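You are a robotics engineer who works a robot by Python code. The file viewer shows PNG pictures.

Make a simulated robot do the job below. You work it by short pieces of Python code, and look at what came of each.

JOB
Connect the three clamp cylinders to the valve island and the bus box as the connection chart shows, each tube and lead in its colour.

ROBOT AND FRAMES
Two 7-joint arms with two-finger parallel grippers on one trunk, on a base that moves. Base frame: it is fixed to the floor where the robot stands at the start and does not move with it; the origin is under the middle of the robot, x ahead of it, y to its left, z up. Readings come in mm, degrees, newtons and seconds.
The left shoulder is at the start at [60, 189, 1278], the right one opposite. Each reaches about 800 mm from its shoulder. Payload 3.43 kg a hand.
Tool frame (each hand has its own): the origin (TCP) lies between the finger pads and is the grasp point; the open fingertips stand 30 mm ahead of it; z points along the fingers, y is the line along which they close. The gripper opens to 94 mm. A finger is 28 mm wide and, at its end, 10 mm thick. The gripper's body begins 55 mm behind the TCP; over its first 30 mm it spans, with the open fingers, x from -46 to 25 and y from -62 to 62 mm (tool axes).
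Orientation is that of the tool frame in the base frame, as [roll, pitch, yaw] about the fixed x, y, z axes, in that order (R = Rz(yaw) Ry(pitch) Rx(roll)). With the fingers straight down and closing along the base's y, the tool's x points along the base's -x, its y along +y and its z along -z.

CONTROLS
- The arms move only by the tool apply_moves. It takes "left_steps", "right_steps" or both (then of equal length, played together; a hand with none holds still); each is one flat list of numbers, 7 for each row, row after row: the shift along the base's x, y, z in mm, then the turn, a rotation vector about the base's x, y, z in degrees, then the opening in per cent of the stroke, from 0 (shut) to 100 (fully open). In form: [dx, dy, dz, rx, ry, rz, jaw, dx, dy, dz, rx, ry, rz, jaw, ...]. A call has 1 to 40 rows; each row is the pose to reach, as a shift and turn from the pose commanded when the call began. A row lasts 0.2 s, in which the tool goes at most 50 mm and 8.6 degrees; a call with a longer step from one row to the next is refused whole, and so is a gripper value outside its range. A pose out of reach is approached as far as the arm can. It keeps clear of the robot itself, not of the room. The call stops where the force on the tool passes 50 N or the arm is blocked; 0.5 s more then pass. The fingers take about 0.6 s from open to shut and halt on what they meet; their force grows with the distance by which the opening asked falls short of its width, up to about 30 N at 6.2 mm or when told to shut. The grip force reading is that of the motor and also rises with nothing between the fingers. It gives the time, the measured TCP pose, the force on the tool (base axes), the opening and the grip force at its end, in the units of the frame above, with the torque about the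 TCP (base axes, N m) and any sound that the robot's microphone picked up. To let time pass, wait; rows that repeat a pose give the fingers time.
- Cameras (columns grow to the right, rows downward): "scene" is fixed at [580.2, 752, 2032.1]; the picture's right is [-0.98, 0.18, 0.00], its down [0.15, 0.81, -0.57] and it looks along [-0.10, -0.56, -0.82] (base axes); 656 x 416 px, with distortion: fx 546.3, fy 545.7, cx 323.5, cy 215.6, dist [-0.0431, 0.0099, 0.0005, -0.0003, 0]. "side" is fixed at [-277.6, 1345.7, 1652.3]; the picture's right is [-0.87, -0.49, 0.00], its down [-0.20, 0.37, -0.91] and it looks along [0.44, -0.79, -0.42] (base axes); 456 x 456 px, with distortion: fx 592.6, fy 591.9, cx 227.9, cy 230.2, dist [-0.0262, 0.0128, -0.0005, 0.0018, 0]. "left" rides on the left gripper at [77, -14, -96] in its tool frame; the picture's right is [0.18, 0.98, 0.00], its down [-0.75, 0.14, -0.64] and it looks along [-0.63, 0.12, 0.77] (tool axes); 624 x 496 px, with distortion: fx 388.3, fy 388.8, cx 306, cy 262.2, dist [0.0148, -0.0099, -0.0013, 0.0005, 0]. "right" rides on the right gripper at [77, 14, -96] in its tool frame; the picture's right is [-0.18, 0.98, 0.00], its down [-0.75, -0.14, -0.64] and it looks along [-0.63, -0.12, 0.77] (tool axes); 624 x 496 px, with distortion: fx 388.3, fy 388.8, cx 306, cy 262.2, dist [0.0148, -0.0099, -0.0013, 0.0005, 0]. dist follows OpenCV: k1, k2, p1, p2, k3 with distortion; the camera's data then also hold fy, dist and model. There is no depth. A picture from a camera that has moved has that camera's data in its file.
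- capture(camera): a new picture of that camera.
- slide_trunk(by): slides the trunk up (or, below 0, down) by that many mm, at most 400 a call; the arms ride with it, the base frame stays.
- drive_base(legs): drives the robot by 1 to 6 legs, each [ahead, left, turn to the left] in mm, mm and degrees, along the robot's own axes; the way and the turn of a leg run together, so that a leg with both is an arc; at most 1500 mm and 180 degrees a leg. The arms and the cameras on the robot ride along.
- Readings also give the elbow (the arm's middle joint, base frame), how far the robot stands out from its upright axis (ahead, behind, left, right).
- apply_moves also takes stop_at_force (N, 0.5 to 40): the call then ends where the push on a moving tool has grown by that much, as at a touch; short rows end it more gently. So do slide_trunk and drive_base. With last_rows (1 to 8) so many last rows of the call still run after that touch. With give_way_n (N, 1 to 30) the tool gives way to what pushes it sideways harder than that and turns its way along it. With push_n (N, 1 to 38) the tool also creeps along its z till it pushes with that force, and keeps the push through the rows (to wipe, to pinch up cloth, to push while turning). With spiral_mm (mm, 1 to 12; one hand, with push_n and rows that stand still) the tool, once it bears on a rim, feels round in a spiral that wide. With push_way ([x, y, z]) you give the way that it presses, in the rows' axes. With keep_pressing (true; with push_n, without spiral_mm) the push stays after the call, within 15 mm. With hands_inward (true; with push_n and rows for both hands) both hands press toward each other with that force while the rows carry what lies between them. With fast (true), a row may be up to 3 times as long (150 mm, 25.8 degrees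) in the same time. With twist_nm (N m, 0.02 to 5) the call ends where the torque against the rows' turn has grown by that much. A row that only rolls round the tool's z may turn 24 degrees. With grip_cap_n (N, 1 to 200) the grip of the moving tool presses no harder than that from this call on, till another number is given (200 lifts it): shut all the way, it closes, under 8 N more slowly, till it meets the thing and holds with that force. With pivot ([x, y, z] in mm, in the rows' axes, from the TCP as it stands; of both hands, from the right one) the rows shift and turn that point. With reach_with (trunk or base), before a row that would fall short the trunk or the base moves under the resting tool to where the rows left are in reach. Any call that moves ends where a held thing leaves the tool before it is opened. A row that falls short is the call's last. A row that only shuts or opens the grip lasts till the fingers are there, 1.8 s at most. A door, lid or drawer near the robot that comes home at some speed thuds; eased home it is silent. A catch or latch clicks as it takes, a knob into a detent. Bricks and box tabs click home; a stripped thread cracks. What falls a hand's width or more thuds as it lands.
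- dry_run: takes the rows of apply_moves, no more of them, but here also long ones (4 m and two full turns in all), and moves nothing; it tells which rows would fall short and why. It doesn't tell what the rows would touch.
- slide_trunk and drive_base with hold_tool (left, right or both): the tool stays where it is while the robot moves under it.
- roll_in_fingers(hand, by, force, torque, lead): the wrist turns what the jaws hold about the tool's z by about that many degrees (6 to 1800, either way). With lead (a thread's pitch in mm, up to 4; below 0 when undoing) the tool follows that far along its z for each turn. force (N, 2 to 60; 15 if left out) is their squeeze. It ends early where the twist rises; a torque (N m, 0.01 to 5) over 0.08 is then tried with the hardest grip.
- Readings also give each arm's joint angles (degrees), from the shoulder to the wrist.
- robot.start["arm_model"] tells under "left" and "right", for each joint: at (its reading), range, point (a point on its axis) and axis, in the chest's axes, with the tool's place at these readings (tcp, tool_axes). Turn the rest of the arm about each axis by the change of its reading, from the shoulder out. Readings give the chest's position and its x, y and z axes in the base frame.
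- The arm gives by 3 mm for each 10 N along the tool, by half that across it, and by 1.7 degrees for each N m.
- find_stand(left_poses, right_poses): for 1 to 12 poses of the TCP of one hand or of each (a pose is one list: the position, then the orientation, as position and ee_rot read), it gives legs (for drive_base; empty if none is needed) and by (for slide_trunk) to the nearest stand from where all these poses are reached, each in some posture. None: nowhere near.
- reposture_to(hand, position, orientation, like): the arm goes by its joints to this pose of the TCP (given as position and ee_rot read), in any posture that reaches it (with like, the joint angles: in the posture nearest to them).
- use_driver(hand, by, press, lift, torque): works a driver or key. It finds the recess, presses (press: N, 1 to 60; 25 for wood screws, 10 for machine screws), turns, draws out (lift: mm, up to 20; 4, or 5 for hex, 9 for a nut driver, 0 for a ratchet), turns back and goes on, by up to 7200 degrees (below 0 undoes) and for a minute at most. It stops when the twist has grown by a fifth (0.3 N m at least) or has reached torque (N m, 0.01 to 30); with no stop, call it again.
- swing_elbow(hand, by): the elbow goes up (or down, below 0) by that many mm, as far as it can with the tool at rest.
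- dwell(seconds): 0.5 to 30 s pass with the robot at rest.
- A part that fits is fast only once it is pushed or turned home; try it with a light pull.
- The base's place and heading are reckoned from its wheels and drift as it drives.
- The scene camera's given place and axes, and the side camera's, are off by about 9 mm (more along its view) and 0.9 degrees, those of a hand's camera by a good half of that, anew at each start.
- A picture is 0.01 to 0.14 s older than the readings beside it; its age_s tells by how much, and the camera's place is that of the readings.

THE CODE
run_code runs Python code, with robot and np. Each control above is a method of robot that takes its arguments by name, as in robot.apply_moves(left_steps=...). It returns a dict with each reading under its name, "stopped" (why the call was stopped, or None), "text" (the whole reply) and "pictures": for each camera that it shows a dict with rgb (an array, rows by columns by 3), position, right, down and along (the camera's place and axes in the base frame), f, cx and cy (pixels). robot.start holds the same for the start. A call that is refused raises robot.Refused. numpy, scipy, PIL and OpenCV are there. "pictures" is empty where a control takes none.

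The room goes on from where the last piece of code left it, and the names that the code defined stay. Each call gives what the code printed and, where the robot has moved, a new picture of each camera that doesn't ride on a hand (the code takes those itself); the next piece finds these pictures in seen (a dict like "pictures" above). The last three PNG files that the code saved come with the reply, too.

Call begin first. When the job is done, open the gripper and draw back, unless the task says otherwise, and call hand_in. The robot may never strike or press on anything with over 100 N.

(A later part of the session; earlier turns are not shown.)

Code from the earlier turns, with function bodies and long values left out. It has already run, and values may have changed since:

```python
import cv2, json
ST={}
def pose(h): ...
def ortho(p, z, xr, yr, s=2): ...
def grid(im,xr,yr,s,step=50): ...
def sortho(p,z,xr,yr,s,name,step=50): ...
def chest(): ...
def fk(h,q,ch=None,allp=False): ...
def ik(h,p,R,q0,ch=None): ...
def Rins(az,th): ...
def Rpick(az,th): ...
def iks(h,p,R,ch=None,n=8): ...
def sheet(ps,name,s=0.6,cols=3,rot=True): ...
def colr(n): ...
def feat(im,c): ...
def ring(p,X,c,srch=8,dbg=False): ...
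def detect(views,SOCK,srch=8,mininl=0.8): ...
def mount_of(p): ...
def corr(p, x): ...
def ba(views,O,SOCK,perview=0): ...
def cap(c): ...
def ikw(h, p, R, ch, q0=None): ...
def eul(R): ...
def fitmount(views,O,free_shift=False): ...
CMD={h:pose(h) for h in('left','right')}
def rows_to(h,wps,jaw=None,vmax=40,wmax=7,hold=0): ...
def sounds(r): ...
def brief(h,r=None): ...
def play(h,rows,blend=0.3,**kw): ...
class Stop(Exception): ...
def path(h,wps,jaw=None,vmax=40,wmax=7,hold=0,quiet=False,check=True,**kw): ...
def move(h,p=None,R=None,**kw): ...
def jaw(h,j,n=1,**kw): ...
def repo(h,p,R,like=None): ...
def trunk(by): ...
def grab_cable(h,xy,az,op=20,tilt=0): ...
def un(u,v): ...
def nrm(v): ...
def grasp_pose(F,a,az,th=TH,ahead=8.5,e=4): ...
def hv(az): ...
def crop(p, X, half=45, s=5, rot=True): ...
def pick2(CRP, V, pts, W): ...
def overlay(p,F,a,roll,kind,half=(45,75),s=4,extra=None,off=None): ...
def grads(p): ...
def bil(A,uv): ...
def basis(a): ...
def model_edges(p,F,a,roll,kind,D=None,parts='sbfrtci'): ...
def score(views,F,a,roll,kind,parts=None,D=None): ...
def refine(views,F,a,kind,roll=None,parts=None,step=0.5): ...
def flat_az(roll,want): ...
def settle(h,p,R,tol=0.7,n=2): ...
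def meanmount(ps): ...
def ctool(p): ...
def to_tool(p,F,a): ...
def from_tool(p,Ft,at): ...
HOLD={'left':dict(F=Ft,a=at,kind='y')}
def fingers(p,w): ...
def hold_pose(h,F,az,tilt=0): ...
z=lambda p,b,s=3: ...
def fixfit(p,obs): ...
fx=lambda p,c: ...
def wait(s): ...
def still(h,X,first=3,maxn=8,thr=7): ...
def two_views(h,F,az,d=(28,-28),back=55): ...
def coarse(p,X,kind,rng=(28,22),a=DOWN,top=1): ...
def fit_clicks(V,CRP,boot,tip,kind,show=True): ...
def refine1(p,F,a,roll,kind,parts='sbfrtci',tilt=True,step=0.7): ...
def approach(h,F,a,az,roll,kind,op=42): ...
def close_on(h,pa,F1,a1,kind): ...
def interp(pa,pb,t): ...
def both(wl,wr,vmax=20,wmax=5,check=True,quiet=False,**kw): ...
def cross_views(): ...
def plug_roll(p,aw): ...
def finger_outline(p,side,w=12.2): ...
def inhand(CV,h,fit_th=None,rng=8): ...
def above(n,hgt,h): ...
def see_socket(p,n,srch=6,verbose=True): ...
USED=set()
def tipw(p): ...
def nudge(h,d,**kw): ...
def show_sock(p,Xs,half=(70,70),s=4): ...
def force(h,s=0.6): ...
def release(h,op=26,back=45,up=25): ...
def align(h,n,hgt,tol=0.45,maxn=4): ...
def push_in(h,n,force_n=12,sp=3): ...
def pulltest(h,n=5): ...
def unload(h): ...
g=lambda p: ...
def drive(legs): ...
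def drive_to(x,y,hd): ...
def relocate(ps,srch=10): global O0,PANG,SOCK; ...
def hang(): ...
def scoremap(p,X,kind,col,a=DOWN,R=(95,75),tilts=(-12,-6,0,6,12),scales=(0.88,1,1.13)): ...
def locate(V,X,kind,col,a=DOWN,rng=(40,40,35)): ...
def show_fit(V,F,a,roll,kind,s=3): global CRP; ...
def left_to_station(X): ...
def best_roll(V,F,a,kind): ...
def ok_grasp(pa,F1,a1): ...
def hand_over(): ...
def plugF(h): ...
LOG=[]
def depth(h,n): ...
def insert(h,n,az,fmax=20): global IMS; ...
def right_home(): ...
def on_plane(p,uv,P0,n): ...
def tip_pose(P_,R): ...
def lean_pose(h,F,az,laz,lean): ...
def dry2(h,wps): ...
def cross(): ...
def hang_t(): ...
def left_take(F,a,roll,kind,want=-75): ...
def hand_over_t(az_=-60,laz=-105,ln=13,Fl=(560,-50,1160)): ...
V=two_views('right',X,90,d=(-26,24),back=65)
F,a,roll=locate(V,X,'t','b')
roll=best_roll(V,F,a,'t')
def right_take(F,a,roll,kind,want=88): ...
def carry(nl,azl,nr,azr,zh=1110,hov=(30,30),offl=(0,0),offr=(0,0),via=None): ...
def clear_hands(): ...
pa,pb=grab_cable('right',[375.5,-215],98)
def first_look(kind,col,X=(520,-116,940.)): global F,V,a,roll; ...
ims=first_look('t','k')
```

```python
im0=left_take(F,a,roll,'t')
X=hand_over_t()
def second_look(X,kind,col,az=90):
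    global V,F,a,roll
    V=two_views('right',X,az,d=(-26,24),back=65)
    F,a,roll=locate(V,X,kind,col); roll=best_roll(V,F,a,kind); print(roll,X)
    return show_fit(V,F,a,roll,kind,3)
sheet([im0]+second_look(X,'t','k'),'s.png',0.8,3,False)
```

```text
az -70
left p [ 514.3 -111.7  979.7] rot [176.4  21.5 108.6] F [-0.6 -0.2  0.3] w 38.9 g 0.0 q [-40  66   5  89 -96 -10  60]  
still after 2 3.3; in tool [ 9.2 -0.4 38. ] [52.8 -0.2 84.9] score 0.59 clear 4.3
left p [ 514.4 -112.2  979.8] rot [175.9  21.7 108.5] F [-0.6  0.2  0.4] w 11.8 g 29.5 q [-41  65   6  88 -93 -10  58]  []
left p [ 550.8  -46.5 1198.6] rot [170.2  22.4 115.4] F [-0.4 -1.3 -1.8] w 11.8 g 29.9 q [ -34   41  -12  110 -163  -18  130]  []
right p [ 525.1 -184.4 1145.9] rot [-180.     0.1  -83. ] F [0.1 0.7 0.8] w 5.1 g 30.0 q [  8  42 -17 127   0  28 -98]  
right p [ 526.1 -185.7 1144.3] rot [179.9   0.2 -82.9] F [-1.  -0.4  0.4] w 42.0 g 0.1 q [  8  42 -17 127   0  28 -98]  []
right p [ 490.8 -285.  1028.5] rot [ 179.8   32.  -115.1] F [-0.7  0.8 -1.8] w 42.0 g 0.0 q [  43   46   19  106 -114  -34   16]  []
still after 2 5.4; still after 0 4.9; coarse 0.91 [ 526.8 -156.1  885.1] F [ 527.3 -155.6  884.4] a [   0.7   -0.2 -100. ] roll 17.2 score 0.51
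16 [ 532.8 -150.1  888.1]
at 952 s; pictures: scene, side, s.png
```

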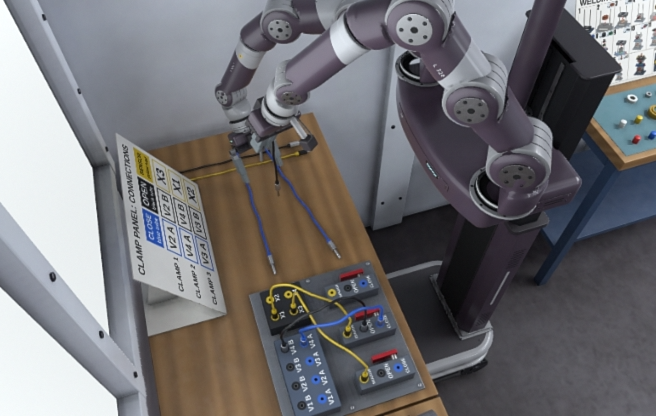

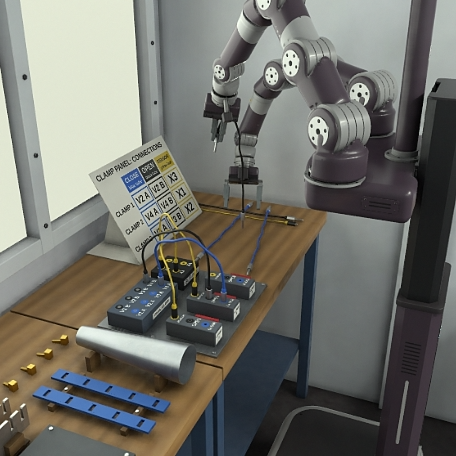

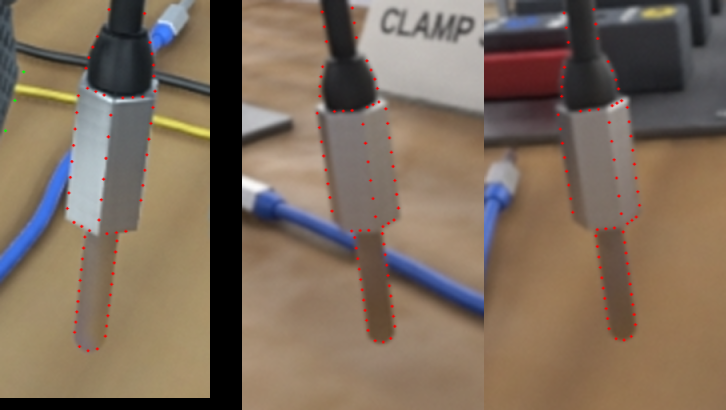

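```python
im0=right_take(F,a,roll,'t')
CV,ims=cross()
sheet([im0]+ims,'s2.png',0.7,5,False)
carry('V3B',-95,'C3B',65,zh=1120,hov=(30,30))
sheet([cap('left'),cap('right')],'s.png',1,2)
```

```text
az 76
right p [ 524.5 -167.6  919.4] rot [-179.3   32.1 -103.8] F [-0.4 -0.4  0.2] w 39.4 g 0.1 q [ 23  63  27  88 -95 -32   4]  
still after 5 5.4; in tool [ 7.2  0.8 37.2] [53.   0.1 84.8] score 0.57 clear 2.6
right p [ 524.  -169.2  920. ] rot [-179.4   32.1 -103.9] F [ 0.7 -0.7 -0.3] w 11.9 g 30.2 q [ 23  63  27  88 -95 -32   4]  []
left p [ 530.4  -11.4 1037.7] rot [179.8  31.9 134.9] F [-0.6  0.2  0.3] w 11.8 g 30.6 q [-28  38  34  93 -39 -19  17]  []
right p [ 530.  -154.9 1036.7] rot [ 179.9   32.  -134.9] F [-0.7 -0.2  0.4] w 11.9 g 30.2 q [ 17  33  37 107 -59 -31   4]  
left x [ 1.1 -0.3  0.6  0.3 -0.2  0.1] score 0.44 F [ 8.4  0.6 38.9] th 32.7 ay 0.006 clear 4.5
right x [-0.5  1.3  0.4 -0.3  0.   0.5] score 0.47 F [ 8.2  0.4 37.8] th 31.2 ay 0.026 clear 3.7
left p [571.5 342.  965.1] rot [-179.9   32.8   85.8] F [ 0.  -0.2 -0.8] w 11.8 g 30.2 q [  22   87   -4   54 -150  -65   38]  []
right p [398.6 153.1 964.1] rot [-178.2   31.  -111.4] F [ 0.2 -0.3 -0.4] w 11.9 g 29.8 q [-44  38  53  86 -15 -29  -2]
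at 990 s; pictures: scene, side, s2.png, s.png
```

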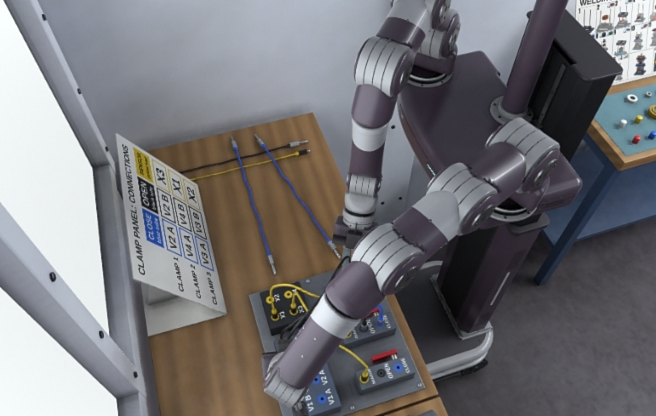

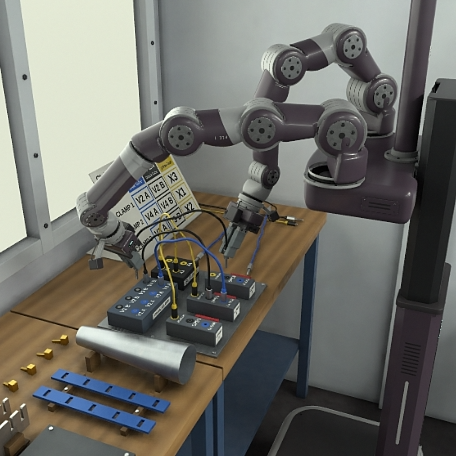

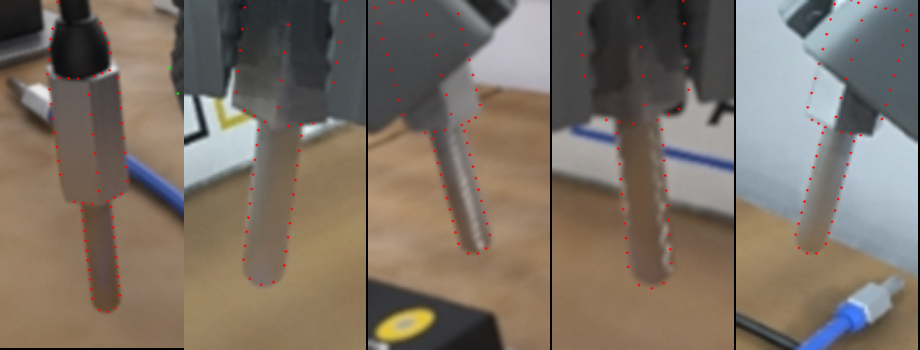

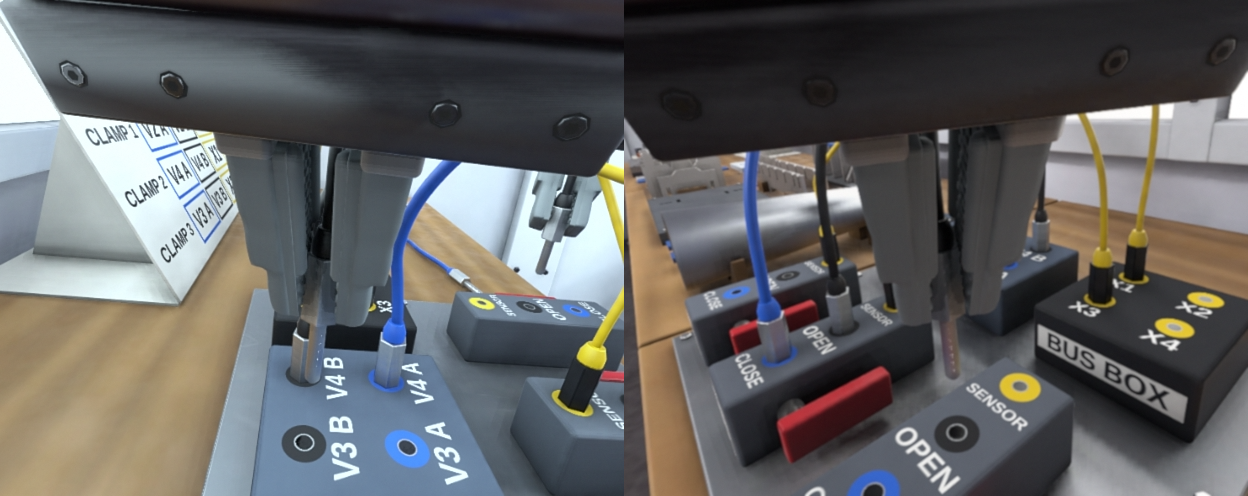

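```python
at=HOLD['right']['a'].copy(); at[1]=0.008; HOLD['right']['a']=nrm(at)
ims=insert('left','V3B',-95)
move('left',CMD['left'][0]+[-15,35,90],Rins(-80,32),vmax=15)
ims+=insert('right','C3B',65)
sheet(ims,'s.png',1,3,False)
clear_hands()
```

```text
rings [('V3A', [-0.1, -0.3]), ('V3B', [0.1, -0.2])] shift [0.1 0.  0.2]
 off [0.9 0.6 7.9] off [-0.  -1.9 -0.9]
 rings [('V3A', [-0.5, 0.8]), ('V3B', [-0.9, 0.9])] shift [-0.9  0.2 -0.5]
 off [-0.  -1.8  4.1] off [-0.6  0.9  0.4] off [ 0.1 -0.1 -0.1]
left p [573.1 344.1 916.9] rot [-178.7   33.6   85.9] F [-2.3 -1.4  2. ] w 11.8 g 30.0 q [  22  102   -8   37 -152  -72   42] STOP stopped in row 2 (left hand): it sank and bears again, or is held from two sides; the commanded pose is now the measured one []
['left_mean force: [-0.07, -0.82, 3.48]', 'the left tool went since the first touch: [1.2, 0.4, -7.1]']
tip-socket [  0.1  -0.9 -18.7]
left p [572.5 344.6 904.3] rot [-178.9   33.9   85.6] F [-4.8 -5.3 17.3] w 11.8 g 29.8 q [  22  112  -11   25 -152  -78   45]  ['heard: snap']
unloaded [-2.4 -4.9  5.1]
tip-socket [ -0.1  -1.5 -30.5]
pull test True 0.1 []
left p [570.6 345.1 906.1] rot [-178.9   33.6   85.8] F [-0.4 -0.3  0.6] w 25.1 g 0.1 q [  22  104   -8   35 -152  -72   42]  []
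Traceback (most recent call last):
  File "code53", line 18, in insert
    pl=release(h); USED.add(n); del HOLD[h]; LOG.append(n)
  File "code40", line 5, in release
    move(h,p+hb*back+[0,0,up],vmax=10,stop_at_force=6)
    ~~~~^^^^^^^^^^^^^^^^^^^^^^^^^^^^^^^^^^^^^^^^^^^^^^
  File "code16", line 51, in move
    def move(h,p=None,R=None,**kw): return path(h,[(p,R)],**kw)
                                           ~~~~^^^^^^^^^^^^^^^^
  File "code16", line 45, in path
    if 'short' in t: raise Stop('dry: '+t[:420])
                     ^^^^^^^^^^^^^^^^^^^^^^^^^^^
Stop: dry: left hand would fall short: row 2, 3, 4 (row 2: the arm is stretched; short by 4.0 mm and 0.0 degrees; the last pose is in reach with the trunk moved by -50.0 mm; with reach_with the robot looks for a place from which the rows are in reach)
at 1010 s; pictures: scene, side
```

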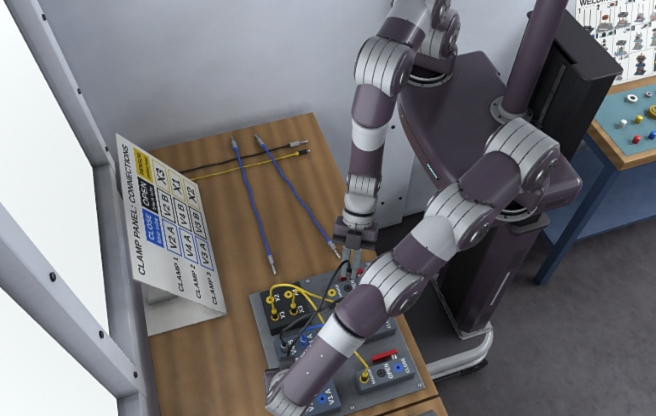

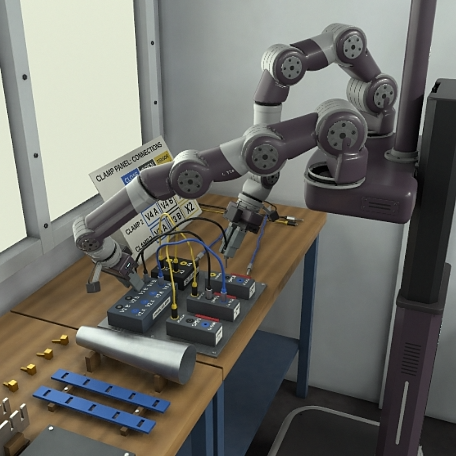

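```python
USED.add('V3B'); del HOLD['left']; LOG.append('V3B')
p,R=CMD['left']
move('left',p+[0,16,35],vmax=6,stop_at_force=6)
pl=cap('left')
move('left',p+[-15,45,100],Rins(-80,32),vmax=10)
ims=[cv2.resize(np.asarray(pl['rgb'])[::-1,::-1][170:470,130:500],None,fx=1.1,fy=1.1)]
ims+=insert('right','C3B',65)
sheet(ims,'s.png',1,3,False)
clear_hands()
```

```text
left p [572.1 372.2 947.5] rot [-178.9   33.6   85.8] F [0.2 1.3 0.7] w 25.1 g 0.1 q [  24   99   -8   38 -153  -75   41]  []
left p [ 558.5  400.6 1014.1] rot [-179.8   32.   100.1] F [ 0.1 -0.3 -0.2] w 25.1 g 0.1 q [  29   76   -1   63 -147  -61   43]  []
 rings [('X4', [-0.8, 1.0]), ('X2', [-1.0, 0.7]), ('C3A', [-0.5, 1.8]), ('C3B', [-0.6, 1.7]), ('C3S', [-0.7, 1.5])] shift [-0.7  1.4  0.2]
 off [-0.6 -1.5  5.4] off [ 0.7 -0.4  0.2]
 rings [('X4', [-2.5, 0.6]), ('C3A', [-1.0, 1.2]), ('C3B', [-1.4, 1.1]), ('C3S', [-1.7, 1.0])] shift [-1.   1.6 -0.5]
 off [ 0.6 -0.4  5.2] off [ 0.7  0.4 -0.4] off [ 0.1 -0.3 -0. ]
right p [400.3 150.7 904.5] rot [-179.8   32.2 -114. ] F [-0.9  0.9 -0.8] w 11.9 g 30.1 q [-43  51  54  76 -15 -34  -1] STOP stopped in row 2 (right hand): it sank and bears again, or is held from two sides; the commanded pose is now the measured one ['heard: snap']
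['right_mean force: [-0.46, -1.37, 5.59]', 'the right tool went since the first touch: [0.0, -1.4, -18.3]']
tip-socket [ -0.7   0.4 -29.8]
pull test True 0.0 []
right p [400.8 150.9 904.7] rot [-179.7   32.8 -114. ] F [-0.3  0.  -0.2] w 25.0 g 0.1 q [-43  51  54  76 -15 -34  -1]  []
right p [381.6 110.7 930.9] rot [-179.7   32.8 -114. ] F [ 0.7  0.2 -0.4] w 25.0 g 0.0 q [-40  42  59  86 -15 -40  -4]  []
left p [ 400.2  409.4 1190.9] rot [-179.9   35.1  140.2] F [ 0.3 -0.6 -0.8] w 25.1 g 0.0 q [  49   25   10  117 -128  -46   41]  []
right p [ 520.9 -170.5 1019.2] rot [179.8   0.  -83.1] F [0.4 0.  0. ] w 25.0 g 0.0 q [  6  37  31  97   0  15 -96]  []
at 1037 s; pictures: scene, side, s.png
```

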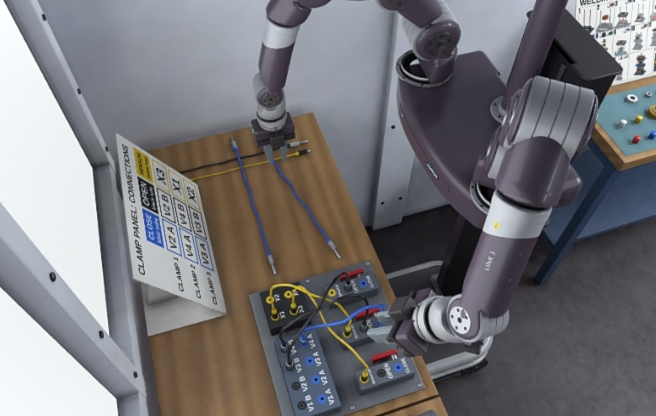

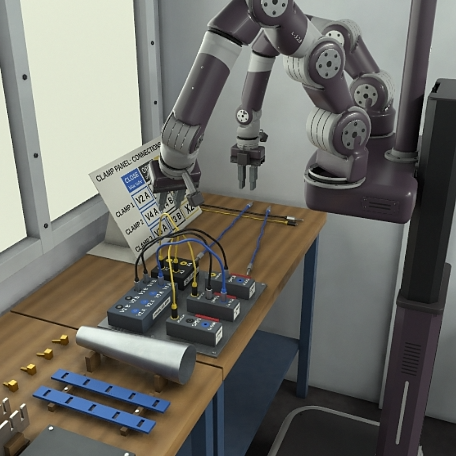

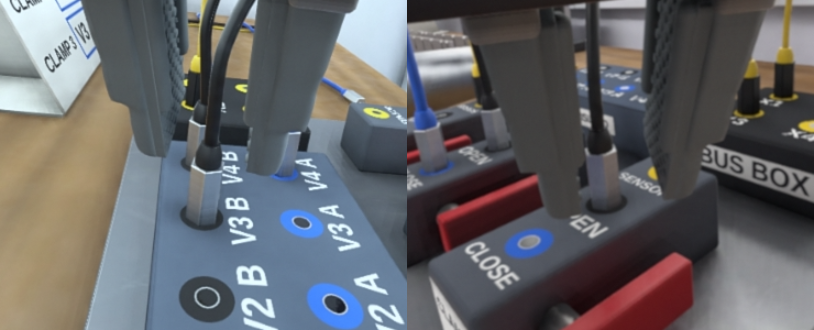

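```python
pa,pb=grab_cable('right',[602,-183],94)
move('right',pose('right')[0]+[0,0,40],vmax=10)
hang_t()
ims=first_look('t','b')
sheet(ims,'s.png',0.8,2,False)
```

```text
right p [ 601.5 -184.2  850. ] rot [-180.     0.1  -85.9] F [ 0.7 -0.1  0.4] w 18.9 g 0.1 q [  8  78  21  58   0  22 -95] STOP stopped in row 10 (right hand): the force on the tool changed by as much as was asked; the commanded pose now lies on the row's line, as far along as  []
right p [ 602.1 -183.5  851.8] rot [-180.     0.1  -85.9] F [ 0.5  0.2 -0.5] w 5.0 g 30.1 q [  8  79  21  58   0  22 -95]  []
right p [ 603.8 -182.9  890.2] rot [-180.     0.1  -85.9] F [-0.4  0.1 -0.5] w 5.0 g 30.2 q [  8  70  23  65   0  22 -95]  []
right p [ 527.2 -183.7 1160.5] rot [-180.   -28.1  -83.3] F [ 0.2  0.1 -0.9] w 5.0 g 29.7 q [ -7  19  30 100 -42  44 -49]  []
left p [ 476.6  -32.6 1078.7] rot [-179.6   32.1  130.4] F [ 0.1 -0.6 -1.1] w 94.2 g 0.1 q [-34  27  36 104 -37 -21  15]  []
still after 1 5.1; still after 7 7.3; coarse 0.86 [ 524. -114.  939.] F [ 523.6 -113.5  939.9] a [  -0.6    1.  -100. ] roll 4.3 score 0.53
4
at 1091 s; pictures: scene, side, s.png
```

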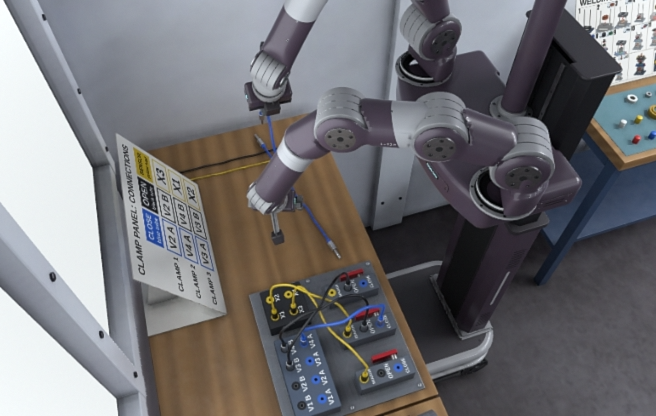

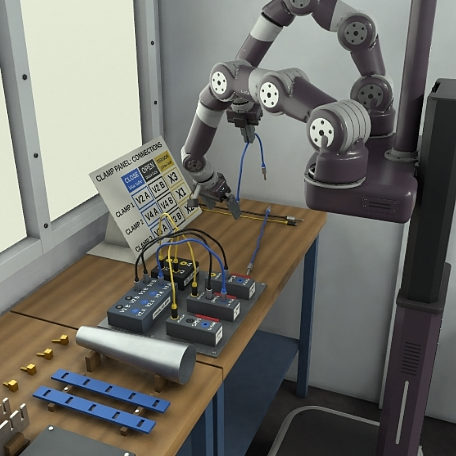

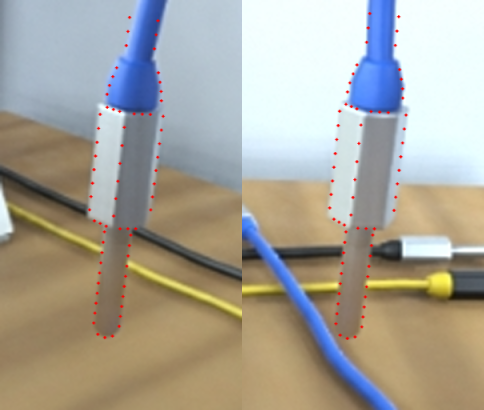

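```python
im0=left_take(F,a,roll,'t')
X=hand_over_t()+[-5,-5,-2]
sheet([im0]+second_look(X,'t','b'),'s.png',0.7,3,False)
```

```text
az -56
left p [ 516.1 -103.3  975.7] rot [179.9  31.5 123.7] F [-0.6 -0.5 -0.5] w 39.3 g 0.0 q [-39  54  29  81 -44 -18  21]  
still after 6 3.7; in tool [ 7.4  1.2 34.4] [53.2 -0.5 84.7] score 0.47 clear 0.2
Traceback (most recent call last):
  File "code76", line 2, in <module>
    im0=left_take(F,a,roll,'t')
  File "code66", line 6, in left_take
    sheet([im0],'s.png',1,1,False); ok_grasp(pa,F1,a1); close_on('left',pa,F1,a1,kind); return im0
                                    ~~~~~~~~^^^^^^^^^^
  File "code50", line 21, in ok_grasp
    if not(1.5<cl<6 and abs(Ft[1])<3): raise Stop('grasp off')
                                       ^^^^^^^^^^^^^^^^^^^^^^^
Stop: grasp off
at 1116 s; pictures: scene, side, s.png
```

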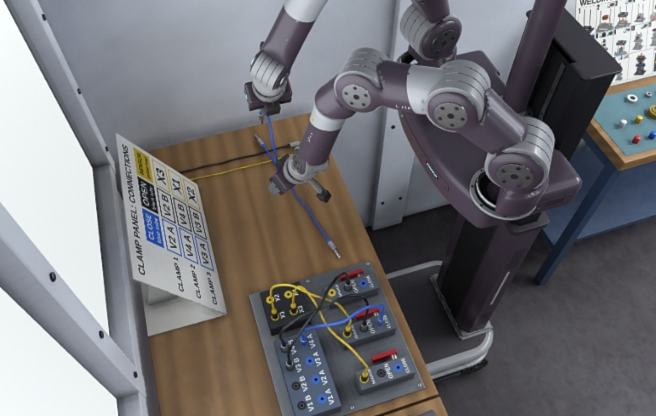

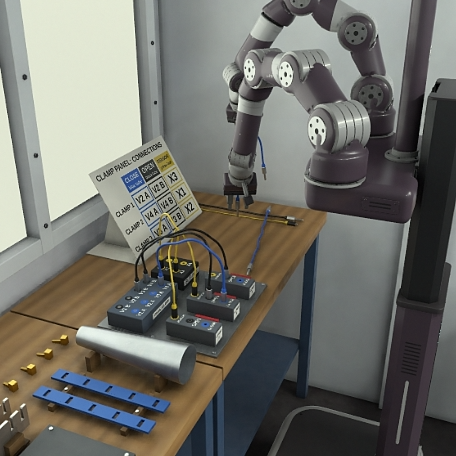

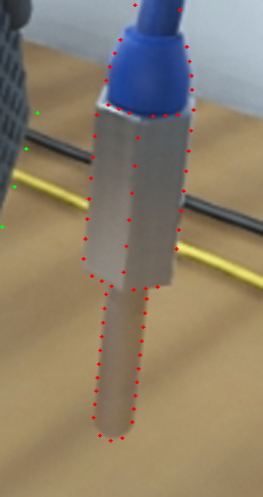

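```python
def fine_take(h,F,a,roll,kind,pa=None):
    for k in range(3):
        pa=still(h,F-a*15) if pa is None else pa
        F1,a1,sc=refine1(pa,F,a,roll,kind); Ft,at=to_tool(pa,F1,a1); cl=float((Ft-[14,0,30])@at)
        print('in tool',Ft,'score',round(sc,2),'clear',round(cl,1))
        im0=overlay(pa,F1,a1,roll,kind,(50,95),2.6,fingers(pa,40))[0]; sheet([im0],'s.png',1,1,False)
        if 2.5<cl<5.5 and abs(Ft[1])<2.5: close_on(h,pa,F1,a1,kind); return im0
        nudge(h,-a*(3.8-cl)+pose(h)[1][:,1]*Ft[1],vmax=2); F=F1; pa=None
    raise Stop('grasp off')
def left_take(F,a,roll,kind,want=-75):
    az=flat_az(roll,want); print('az',az); pa,F1,a1=approach('left',F,a,az,roll,kind); return fine_take('left',F,a,roll,kind,pa)
def right_take(F,a,roll,kind,want=88):
    az=flat_az(roll,want); print('az',az); pa,F1,a1=approach('right',F,a,az,roll,kind); return fine_take('right',F,a,roll,kind,pa)
im0=fine_take('left',F,a,roll,'t')
X=hand_over_t()+[-5,-5,-2]
sheet([im0]+second_look(X,'t','b'),'s.png',0.7,3,False)
```

```text
still after 2 5.5; in tool [ 7.4  1.2 34.4] score 0.48 clear 0.2
still after 0 3.4; in tool [ 9.3 -0.7 37.3] score 0.48 clear 3.7
left p [ 518.3 -102.5  978.2] rot [179.9  31.4 123.8] F [0.2 0.3 0.3] w 11.9 g 30.0 q [-38  54  28  81 -45 -18  22]  []
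left p [ 549.8  -49.4 1197.9] rot [169.9  22.5 115.2] F [ 0.2 -0.2 -1. ] w 11.9 g 29.9 q [ -34   41  -13  111 -162  -17  129]  []
right p [ 525.1 -184.8 1146. ] rot [180.   -0.1 -83. ] F [1.  0.4 0.5] w 5.0 g 30.1 q [  8  20  25 103   0  32 -98]  
right p [ 524.9 -185.1 1145.9] rot [179.9  -0.1 -83. ] F [-0.4 -0.6  0.5] w 42.4 g 0.0 q [  8  20  25 103   0  32 -98]  []
right p [ 489.5 -284.2 1029.8] rot [ 179.9   31.8 -115. ] F [ 0.1 -0.3 -0.5] w 42.4 g 0.0 q [  43   46   20  106 -114  -34   15]  []
still after 7 28.9; still after 2 3.7; coarse 0.94 [ 527.5 -155.9  886.1] F [ 527.2 -155.9  885.9] a [  -0.6   -2.1 -100. ] roll 32.1 score 0.54
34 [ 527.5 -155.9  886.1]
at 1186 s; pictures: scene, side, s.png
```

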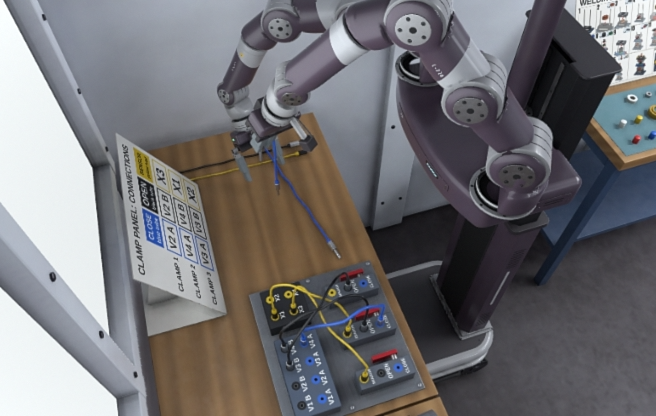

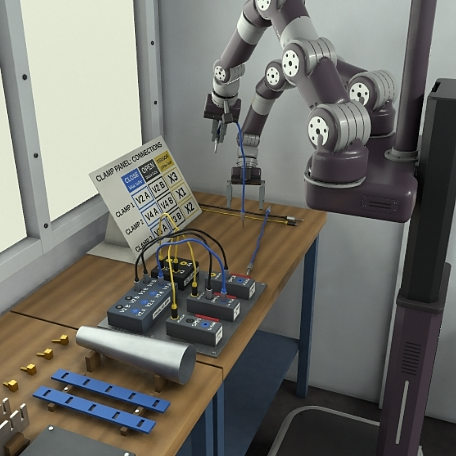

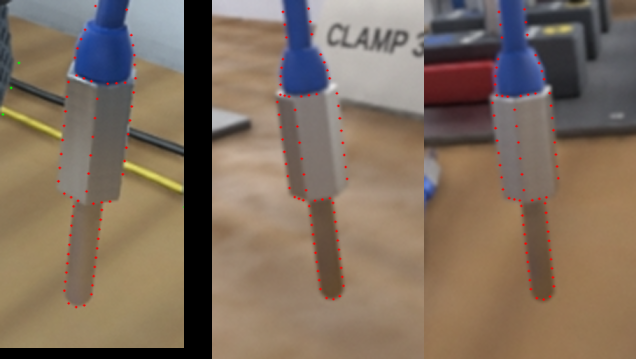

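```python
im0=right_take(F,a,roll,'t')
CV,ims=cross()
sheet([im0]+ims,'s2.png',0.7,5,False)
carry('V3A',-92,'C3A',65,zh=1120,hov=(16,30),offl=(-3,18))
sheet([cap('left'),cap('right')],'s.png',0.9,2)
```

```text
az 94
right p [ 529.4 -166.5  921.6] rot [179.4  30.7 -86.2] F [-0.7 -0.7 -0.3] w 40.0 g 0.1 q [  21   68   18   85 -122  -35   17]  
still after 1 4.2; in tool [ 8.  -0.1 38.9] [52.7 -0.1 85. ] score 0.51 clear 4.4
in tool [ 8.  -0.1 38.9] score 0.51 clear 4.4
right p [ 527.5 -167.8  922.3] rot [179.3  30.6 -86.8] F [ 0.5 -0.2  0.3] w 11.7 g 30.6 q [  21   68   18   85 -121  -34   16]  []
left p [ 530.1  -12.2 1036.7] rot [179.8  32.3 134.8] F [ 0.5 -0.1 -0.3] w 11.9 g 30.0 q [-28  39  33  94 -38 -20  16]  []
right p [ 528.7 -154.8 1036.5] rot [ 180.    31.7 -134.9] F [ 0.1  0.3 -0.2] w 11.7 g 29.6 q [ 17  32  38 107 -60 -30   5]  
left x [ 1.9 -0.   0.7  0.2  0.6  0.1] score 0.43 F [ 8.3  0.7 39.3] th 32.6 ay 0.003 clear 4.7
right x [-0.3 -0.5  0.1  0.1 -0.8  0.1] score 0.48 F [ 7.9  0.1 38.1] th 32.2 ay 0.007 clear 3.6
left p [523.7 356.2 950.7] rot [-179.8   32.8   88.5] F [ 0.2  0.4 -0.4] w 11.9 g 29.8 q [  26   81    1   66 -148  -56   31]  []
right p [358.2 146.3 965.3] rot [-179.5   32.3 -114. ] F [0.1 0.3 0.2] w 11.7 g 30.0 q [-49  36  58  90  -8 -35  -2]
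at 1215 s; pictures: scene, side, s2.png, s.png
```

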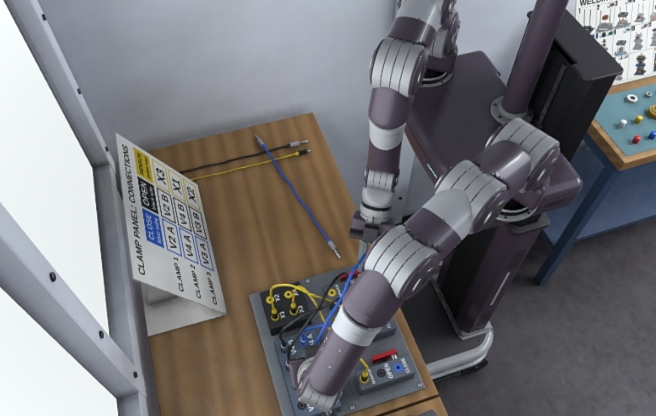

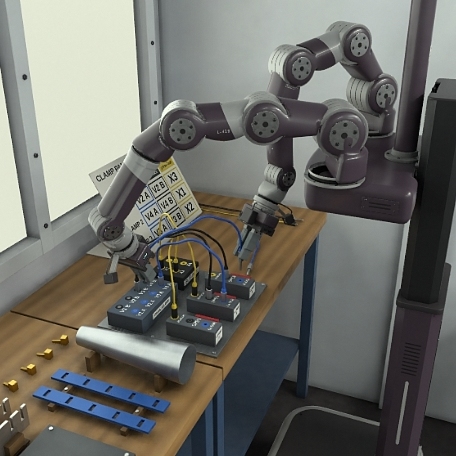

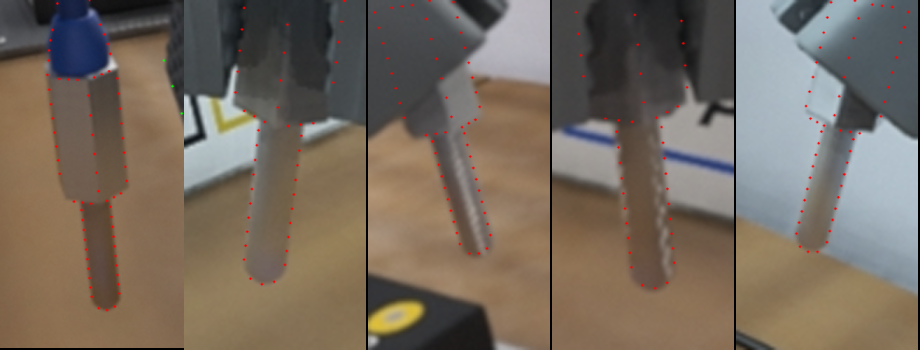

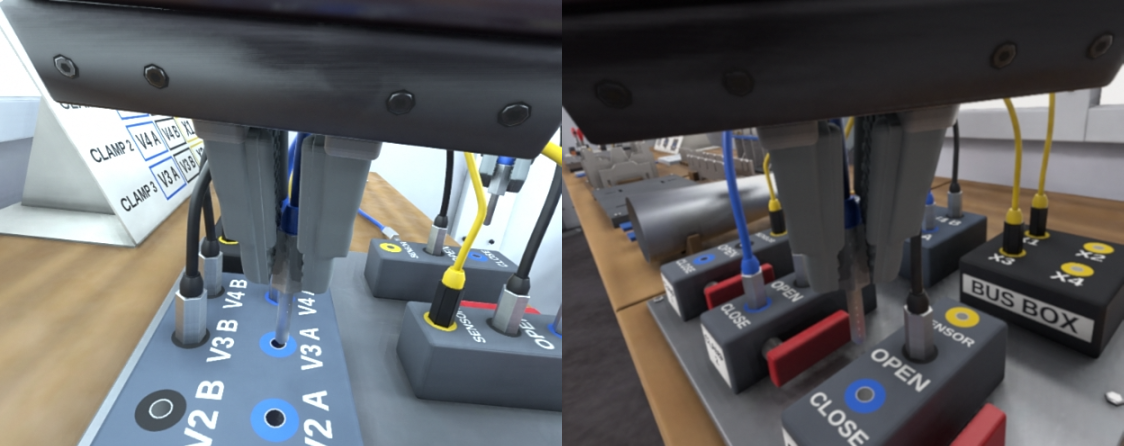

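```python
def release(h,op=26,back=40,up=35):
    jaw(h,op); p,R=CMD[h]; hb=-nrm(np.r_[R[:2,2],0])
    move(h,p+hb*10+[0,0,10],vmax=5,stop_at_force=6,quiet=True)
    try: move(h,p+hb*back+[0,0,up],vmax=10,stop_at_force=6,quiet=True)
    except Stop as e:
        print('steeper'); move(h,p+hb*25+[0,0,45],vmax=10,stop_at_force=6)
    return cap(h)
ims=insert('left','V3A',-92)
move('left',CMD['left'][0]+[-10,35,80],Rins(-80,32),vmax=15)
ims+=insert('right','C3A',65)
sheet(ims,'s.png',1,3,False)
clear_hands()
```

```text
rings [('V3A', [0.6, 0.1]), ('C3S', [0.7, 0.7])] shift [ 0.6 -0.1 -0.1]
 off [0.6 0.5 6. ] off [-0.2  1.1  0.5]
 rings [('V3A', [-0.3, 1.1])] shift [-0.3  1.  -0. ]
 off [-0.2  1.1  5.5] off [ 0.  -1.  -0.1] off [ 0.2 -0.3 -0.5]
left p [527.4 340.  917.3] rot [-178.6   33.    88.3] F [-2.2 -1.1  2.9] w 11.9 g 29.7 q [  24   87    0   61 -148  -56   33] STOP stopped in row 2 (left hand): it sank and bears again, or is held from two sides; the commanded pose is now the measured one []
['left_mean force: [-0.31, 0.14, 3.91]', 'the left tool went since the first touch: [1.2, 0.1, -6.9]']
tip-socket [  0.1   0.1 -18.9]
left p [526.4 339.2 906.9] rot [-178.8   33.4   88.1] F [-3.  -4.7 19.4] w 11.9 g 30.0 q [  24   91    0   57 -148  -58   33]  ['heard: snap']
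unloaded [-0.9 -4.5  3.6]
tip-socket [ -0.2  -0.4 -29.9]
pull test True 0.0 []
left p [526.1 339.1 906.8] rot [-179.    33.    88.1] F [ 0.1  0.6 -0.9] w 25.0 g 0.1 q [  24   89    1   59 -147  -56   32]  []
left p [ 520.5  412.8 1021.4] rot [179.9  32.1  99.8] F [-0.4  0.4 -0.1] w 25.0 g 0.0 q [  33   71    1   72 -147  -58   37]  []
 rings [('X4', [-2.1, 0.7]), ('C3A', [-1.5, 1.4]), ('C3S', [-1.9, 1.2])] shift [-1.6  1.3  0. ]
 off [ 0.7 -0.3  7. ] off [-0.2 -0.1  0. ]
 rings [('X4', [-0.0, 2.4]), ('C3A', [-0.6, 2.5]), ('C3S', [-0.5, 2.5])] shift [-0.7  2.2  0.2]
 off [-0.2 -0.   5. ] off [ 0.3  0.6 -1. ] off [ 0.  -0.9  0.5]
right p [359.7 146.6 914.4] rot [ 180.    32.9 -114.2] F [-0.8  1.8  0. ] w 11.7 g 30.6 q [-49  47  58  81  -9 -38  -2] STOP stopped in row 2 (right hand): it sank and bears again, or is held from two sides; the commanded pose is now the measured one []
['right_mean force: [0.55, 0.94, 4.05]', 'the right tool went since the first touch: [0.5, -0.3, -8.2]']
tip-socket [  0.1  -0.2 -19.5]
right p [360.7 146.9 904.5] rot [-179.9   33.2 -114.2] F [-0.9  0.8 -2.1] w 11.7 g 29.6 q [-49  49  58  79  -9 -39  -2] STOP stopped in row 18 (right hand): the force on the tool changed by as much as was asked; the commanded pose now lies on the row's line, as far along as  ['heard: snap']
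unloaded [-0.5  1.  -0.8]
tip-socket [  0.3   2.7 -29.2]
pull test True 0.0 []
right p [359.4 145.5 905.5] rot [-179.8   33.2 -114.2] F [-1.3  0.6 -0.5] w 24.7 g 0.1 q [-48  49  58  79  -9 -39  -2]  []
left p [ 399.6  409.6 1188.4] rot [-179.9   35.2  140.2] F [ 0.3  0.3 -0.1] w 25.0 g 0.0 q [  49   25    9  117 -128  -46   41]  []
right p [ 520.1 -171.  1018.6] rot [179.7  -0.1 -82.7] F [-0.4 -0.5  0. ] w 24.7 g 0.0 q [  6  40  23 103   0  14 -96]  []
at 1264 s; pictures: scene, side, s.png
```

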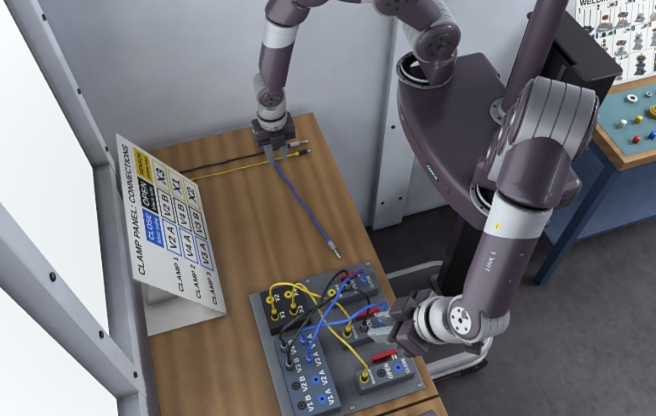

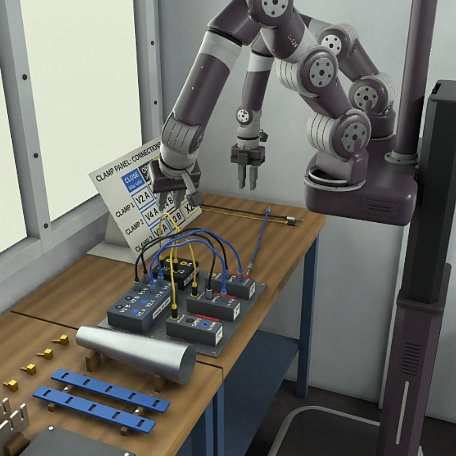

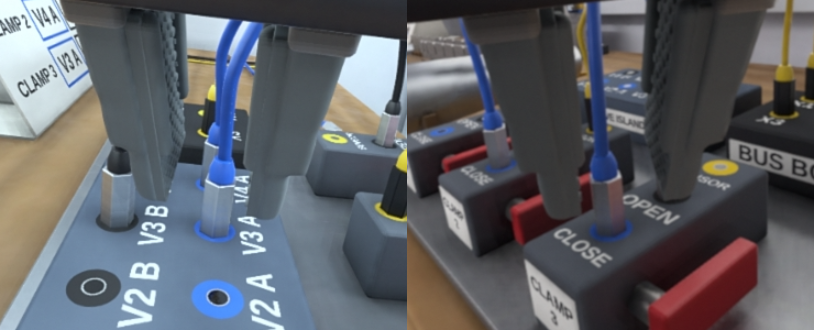

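```python
move('right',[500,-340,1020],Rins(-5,0),jaw=100)
pa=cap('right'); sortho(pa,825,(400,900),(-500,-200),2,'o.png')
```

```text
right p [ 500.8 -341.9 1020.8] rot [179.7  -0.1 174.6] F [ 0.5  0.  -0.6] w 93.8 g 0.1 q [ 33  42  22  99   1  17 -21]  []
at 1268 s; pictures: scene, side, o.png
```

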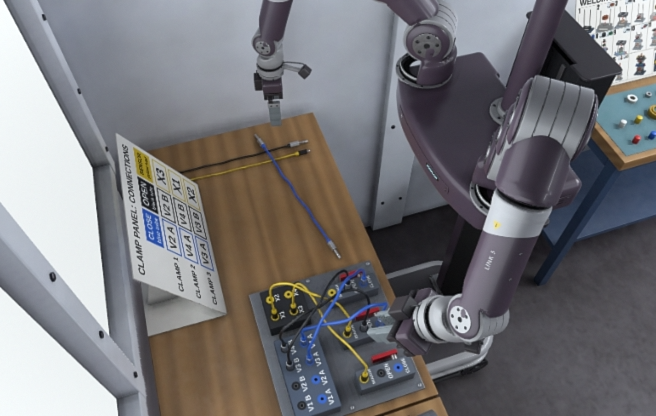

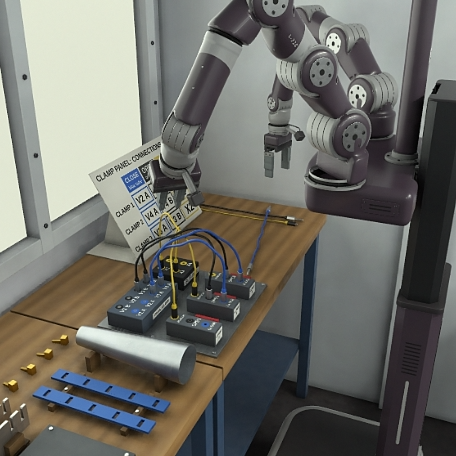

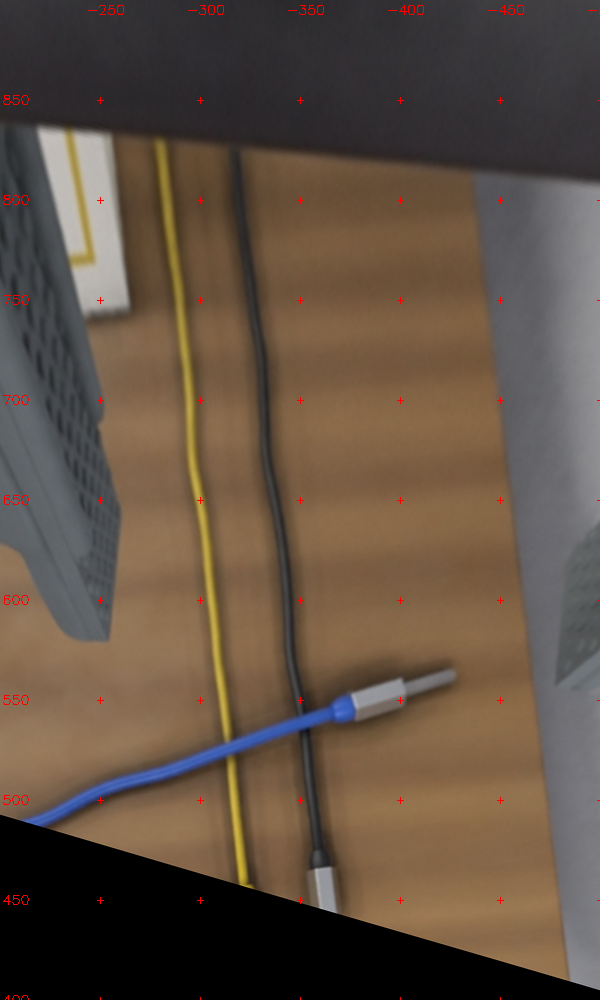

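```python
move('right',[550.5,-389,900],Rins(-74,0),jaw=32,hold=1)
pa=cap('right')
move('right',[550.5,-389,853],vmax=10,stop_at_force=4)
jaw('right',0)
if not 11<ST['right_gripper_width']<15: raise Stop('width')
move('right',[548,-380,925],vmax=10,quiet=True)
move('right',[392,-398,925],Rins(-90,0),vmax=10,quiet=True)
move('right',[391,-408,853],vmax=7,stop_at_force=3)
jaw('right',30)
move('right',[395,-400,940],vmax=15,quiet=True)
move('right',[440,-300,1020],Rins(0,0),jaw=100)
pb=cap('right'); sortho(pb,825,(340,720),(-500,-100),1.6,'o.png')
```

```text
right p [ 551.6 -389.7  901. ] rot [-179.8    0.2  106.2] F [-0.4 -0.3  0.2] w 30.5 g 0.0 q [35 70 17 70  0 22 46]  []
right p [ 549.5 -389.4  853.8] rot [-179.8    0.2  106.2] F [ 0.3 -0.5  0.5] w 30.5 g 0.1 q [35 80 16 63  0 21 46]  []
right p [ 549.3 -389.1  853.7] rot [-179.7    0.1  106.2] F [-0.1  0.1 -0.2] w 13.7 g 29.6 q [35 80 16 63  0 22 46]  []
right p [ 391.2 -407.7  852.5] rot [-180.     0.1   90.2] F [-0.2  0.1 -0.1] w 13.6 g 29.9 q [52 67 30 86  1 -2 44]  []
right p [ 391.2 -407.6  852.9] rot [-180.     0.1   90.2] F [-0.4  0.9 -0.3] w 28.4 g 0.1 q [52 67 30 86  1 -2 44]  []
right p [ 440.6 -301.2 1020.4] rot [-180.    -0.1 -180. ] F [-0.2 -0.1  0.7] w 94.0 g 0.0 q [ 30  26  41 104   1   9 -24]  []
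at 1288 s; pictures: scene, side, o.png
```

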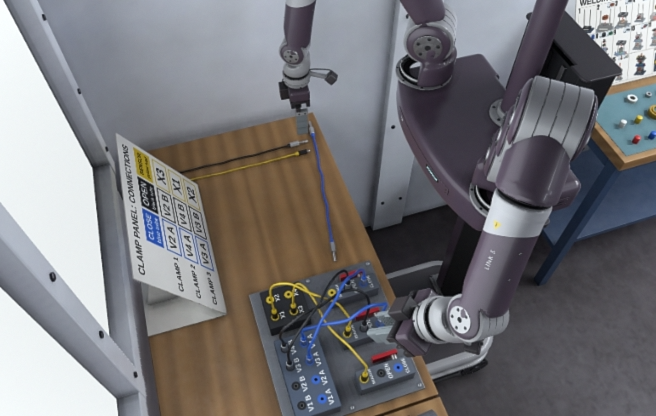

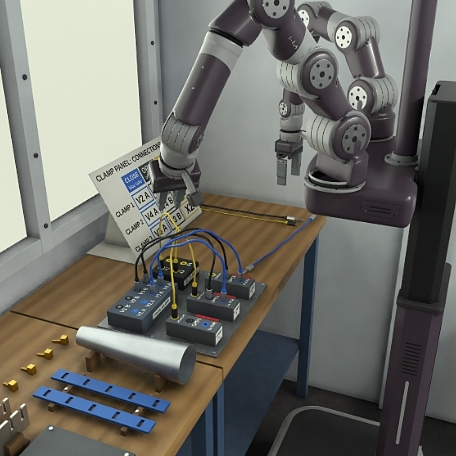

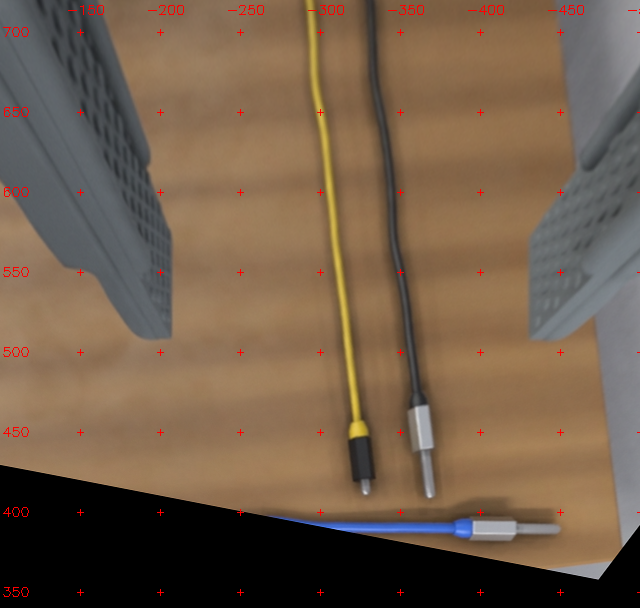

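```python
move('left',[400,410,1250],vmax=25,quiet=True)
move('right',[560,-320,1060],Rins(7,0),jaw=20,quiet=True)
trunk(1260-ST['chest position'][2])
pa,pb=grab_cable('right',[664,-334.5],8)
move('right',pose('right')[0]+[0,0,40],vmax=10)
pc=cap('right')
if ST['right_gripper_width']<2: raise Stop('nothing held')
move('right',[610,-330,1040],vmax=10,quiet=True)
trunk(1320-ST['chest position'][2])
move('right',[560,-260,1140],vmax=10,quiet=True)
move('right',[535,-205,1160],Rins(97,0),vmax=10,wmax=3,quiet=True)
move('right',*tip_pose([530,-200,1135],Rins(97,-28)),vmax=10,wmax=3)
ims=first_look('t','k')
sheet(ims,'s.png',0.8,2,False)
```

```text
chest [79.3, 2.3, 1260.4] None
right p [ 664.5 -334.2  850.1] rot [-179.9   -0.1 -171.8] F [-0.2 -0.5  0.1] w 18.3 g 0.0 q [ 24  84  11  40   0  44 -25] STOP stopped in row 9 (right hand): the force on the tool changed by as much as was asked; the commanded pose now lies on the row's line, as far along as t []
right p [ 664.4 -334.3  849.5] rot [-179.9   -0.1 -171.8] F [ 0.5 -0.9  0.1] w 5.4 g 30.0 q [ 24  84  11  40   0  44 -25]  []
right p [ 662.8 -335.   888.7] rot [-179.9   -0.2 -171.8] F [-0.4 -0.1  0. ] w 5.4 g 30.4 q [ 24  76  14  46   0  44 -25]  []
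chest [79.6, 2.3, 1320.6] None
right p [ 526.3 -186.7 1162.4] rot [179.9 -27.9 -83. ] F [ 0.7  0.7 -0.1] w 5.4 g 29.8 q [ -7  16  34  97 -41  45 -51]  []
left p [ 477.6  -32.9 1079.5] rot [179.9  32.  130. ] F [ 0.8  0.4 -0.5] w 93.7 g 0.1 q [-34  36  19 115 -32 -23  10]  []
still after 1 5.0; still after 0 4.3; coarse 0.79 [ 518. -115.  943.] F [ 517.1 -116.2  942.1] a [ -0.6  18.7 -98.2] roll 52.7 score 0.58
54
at 1337 s; pictures: scene, side, s.png
```

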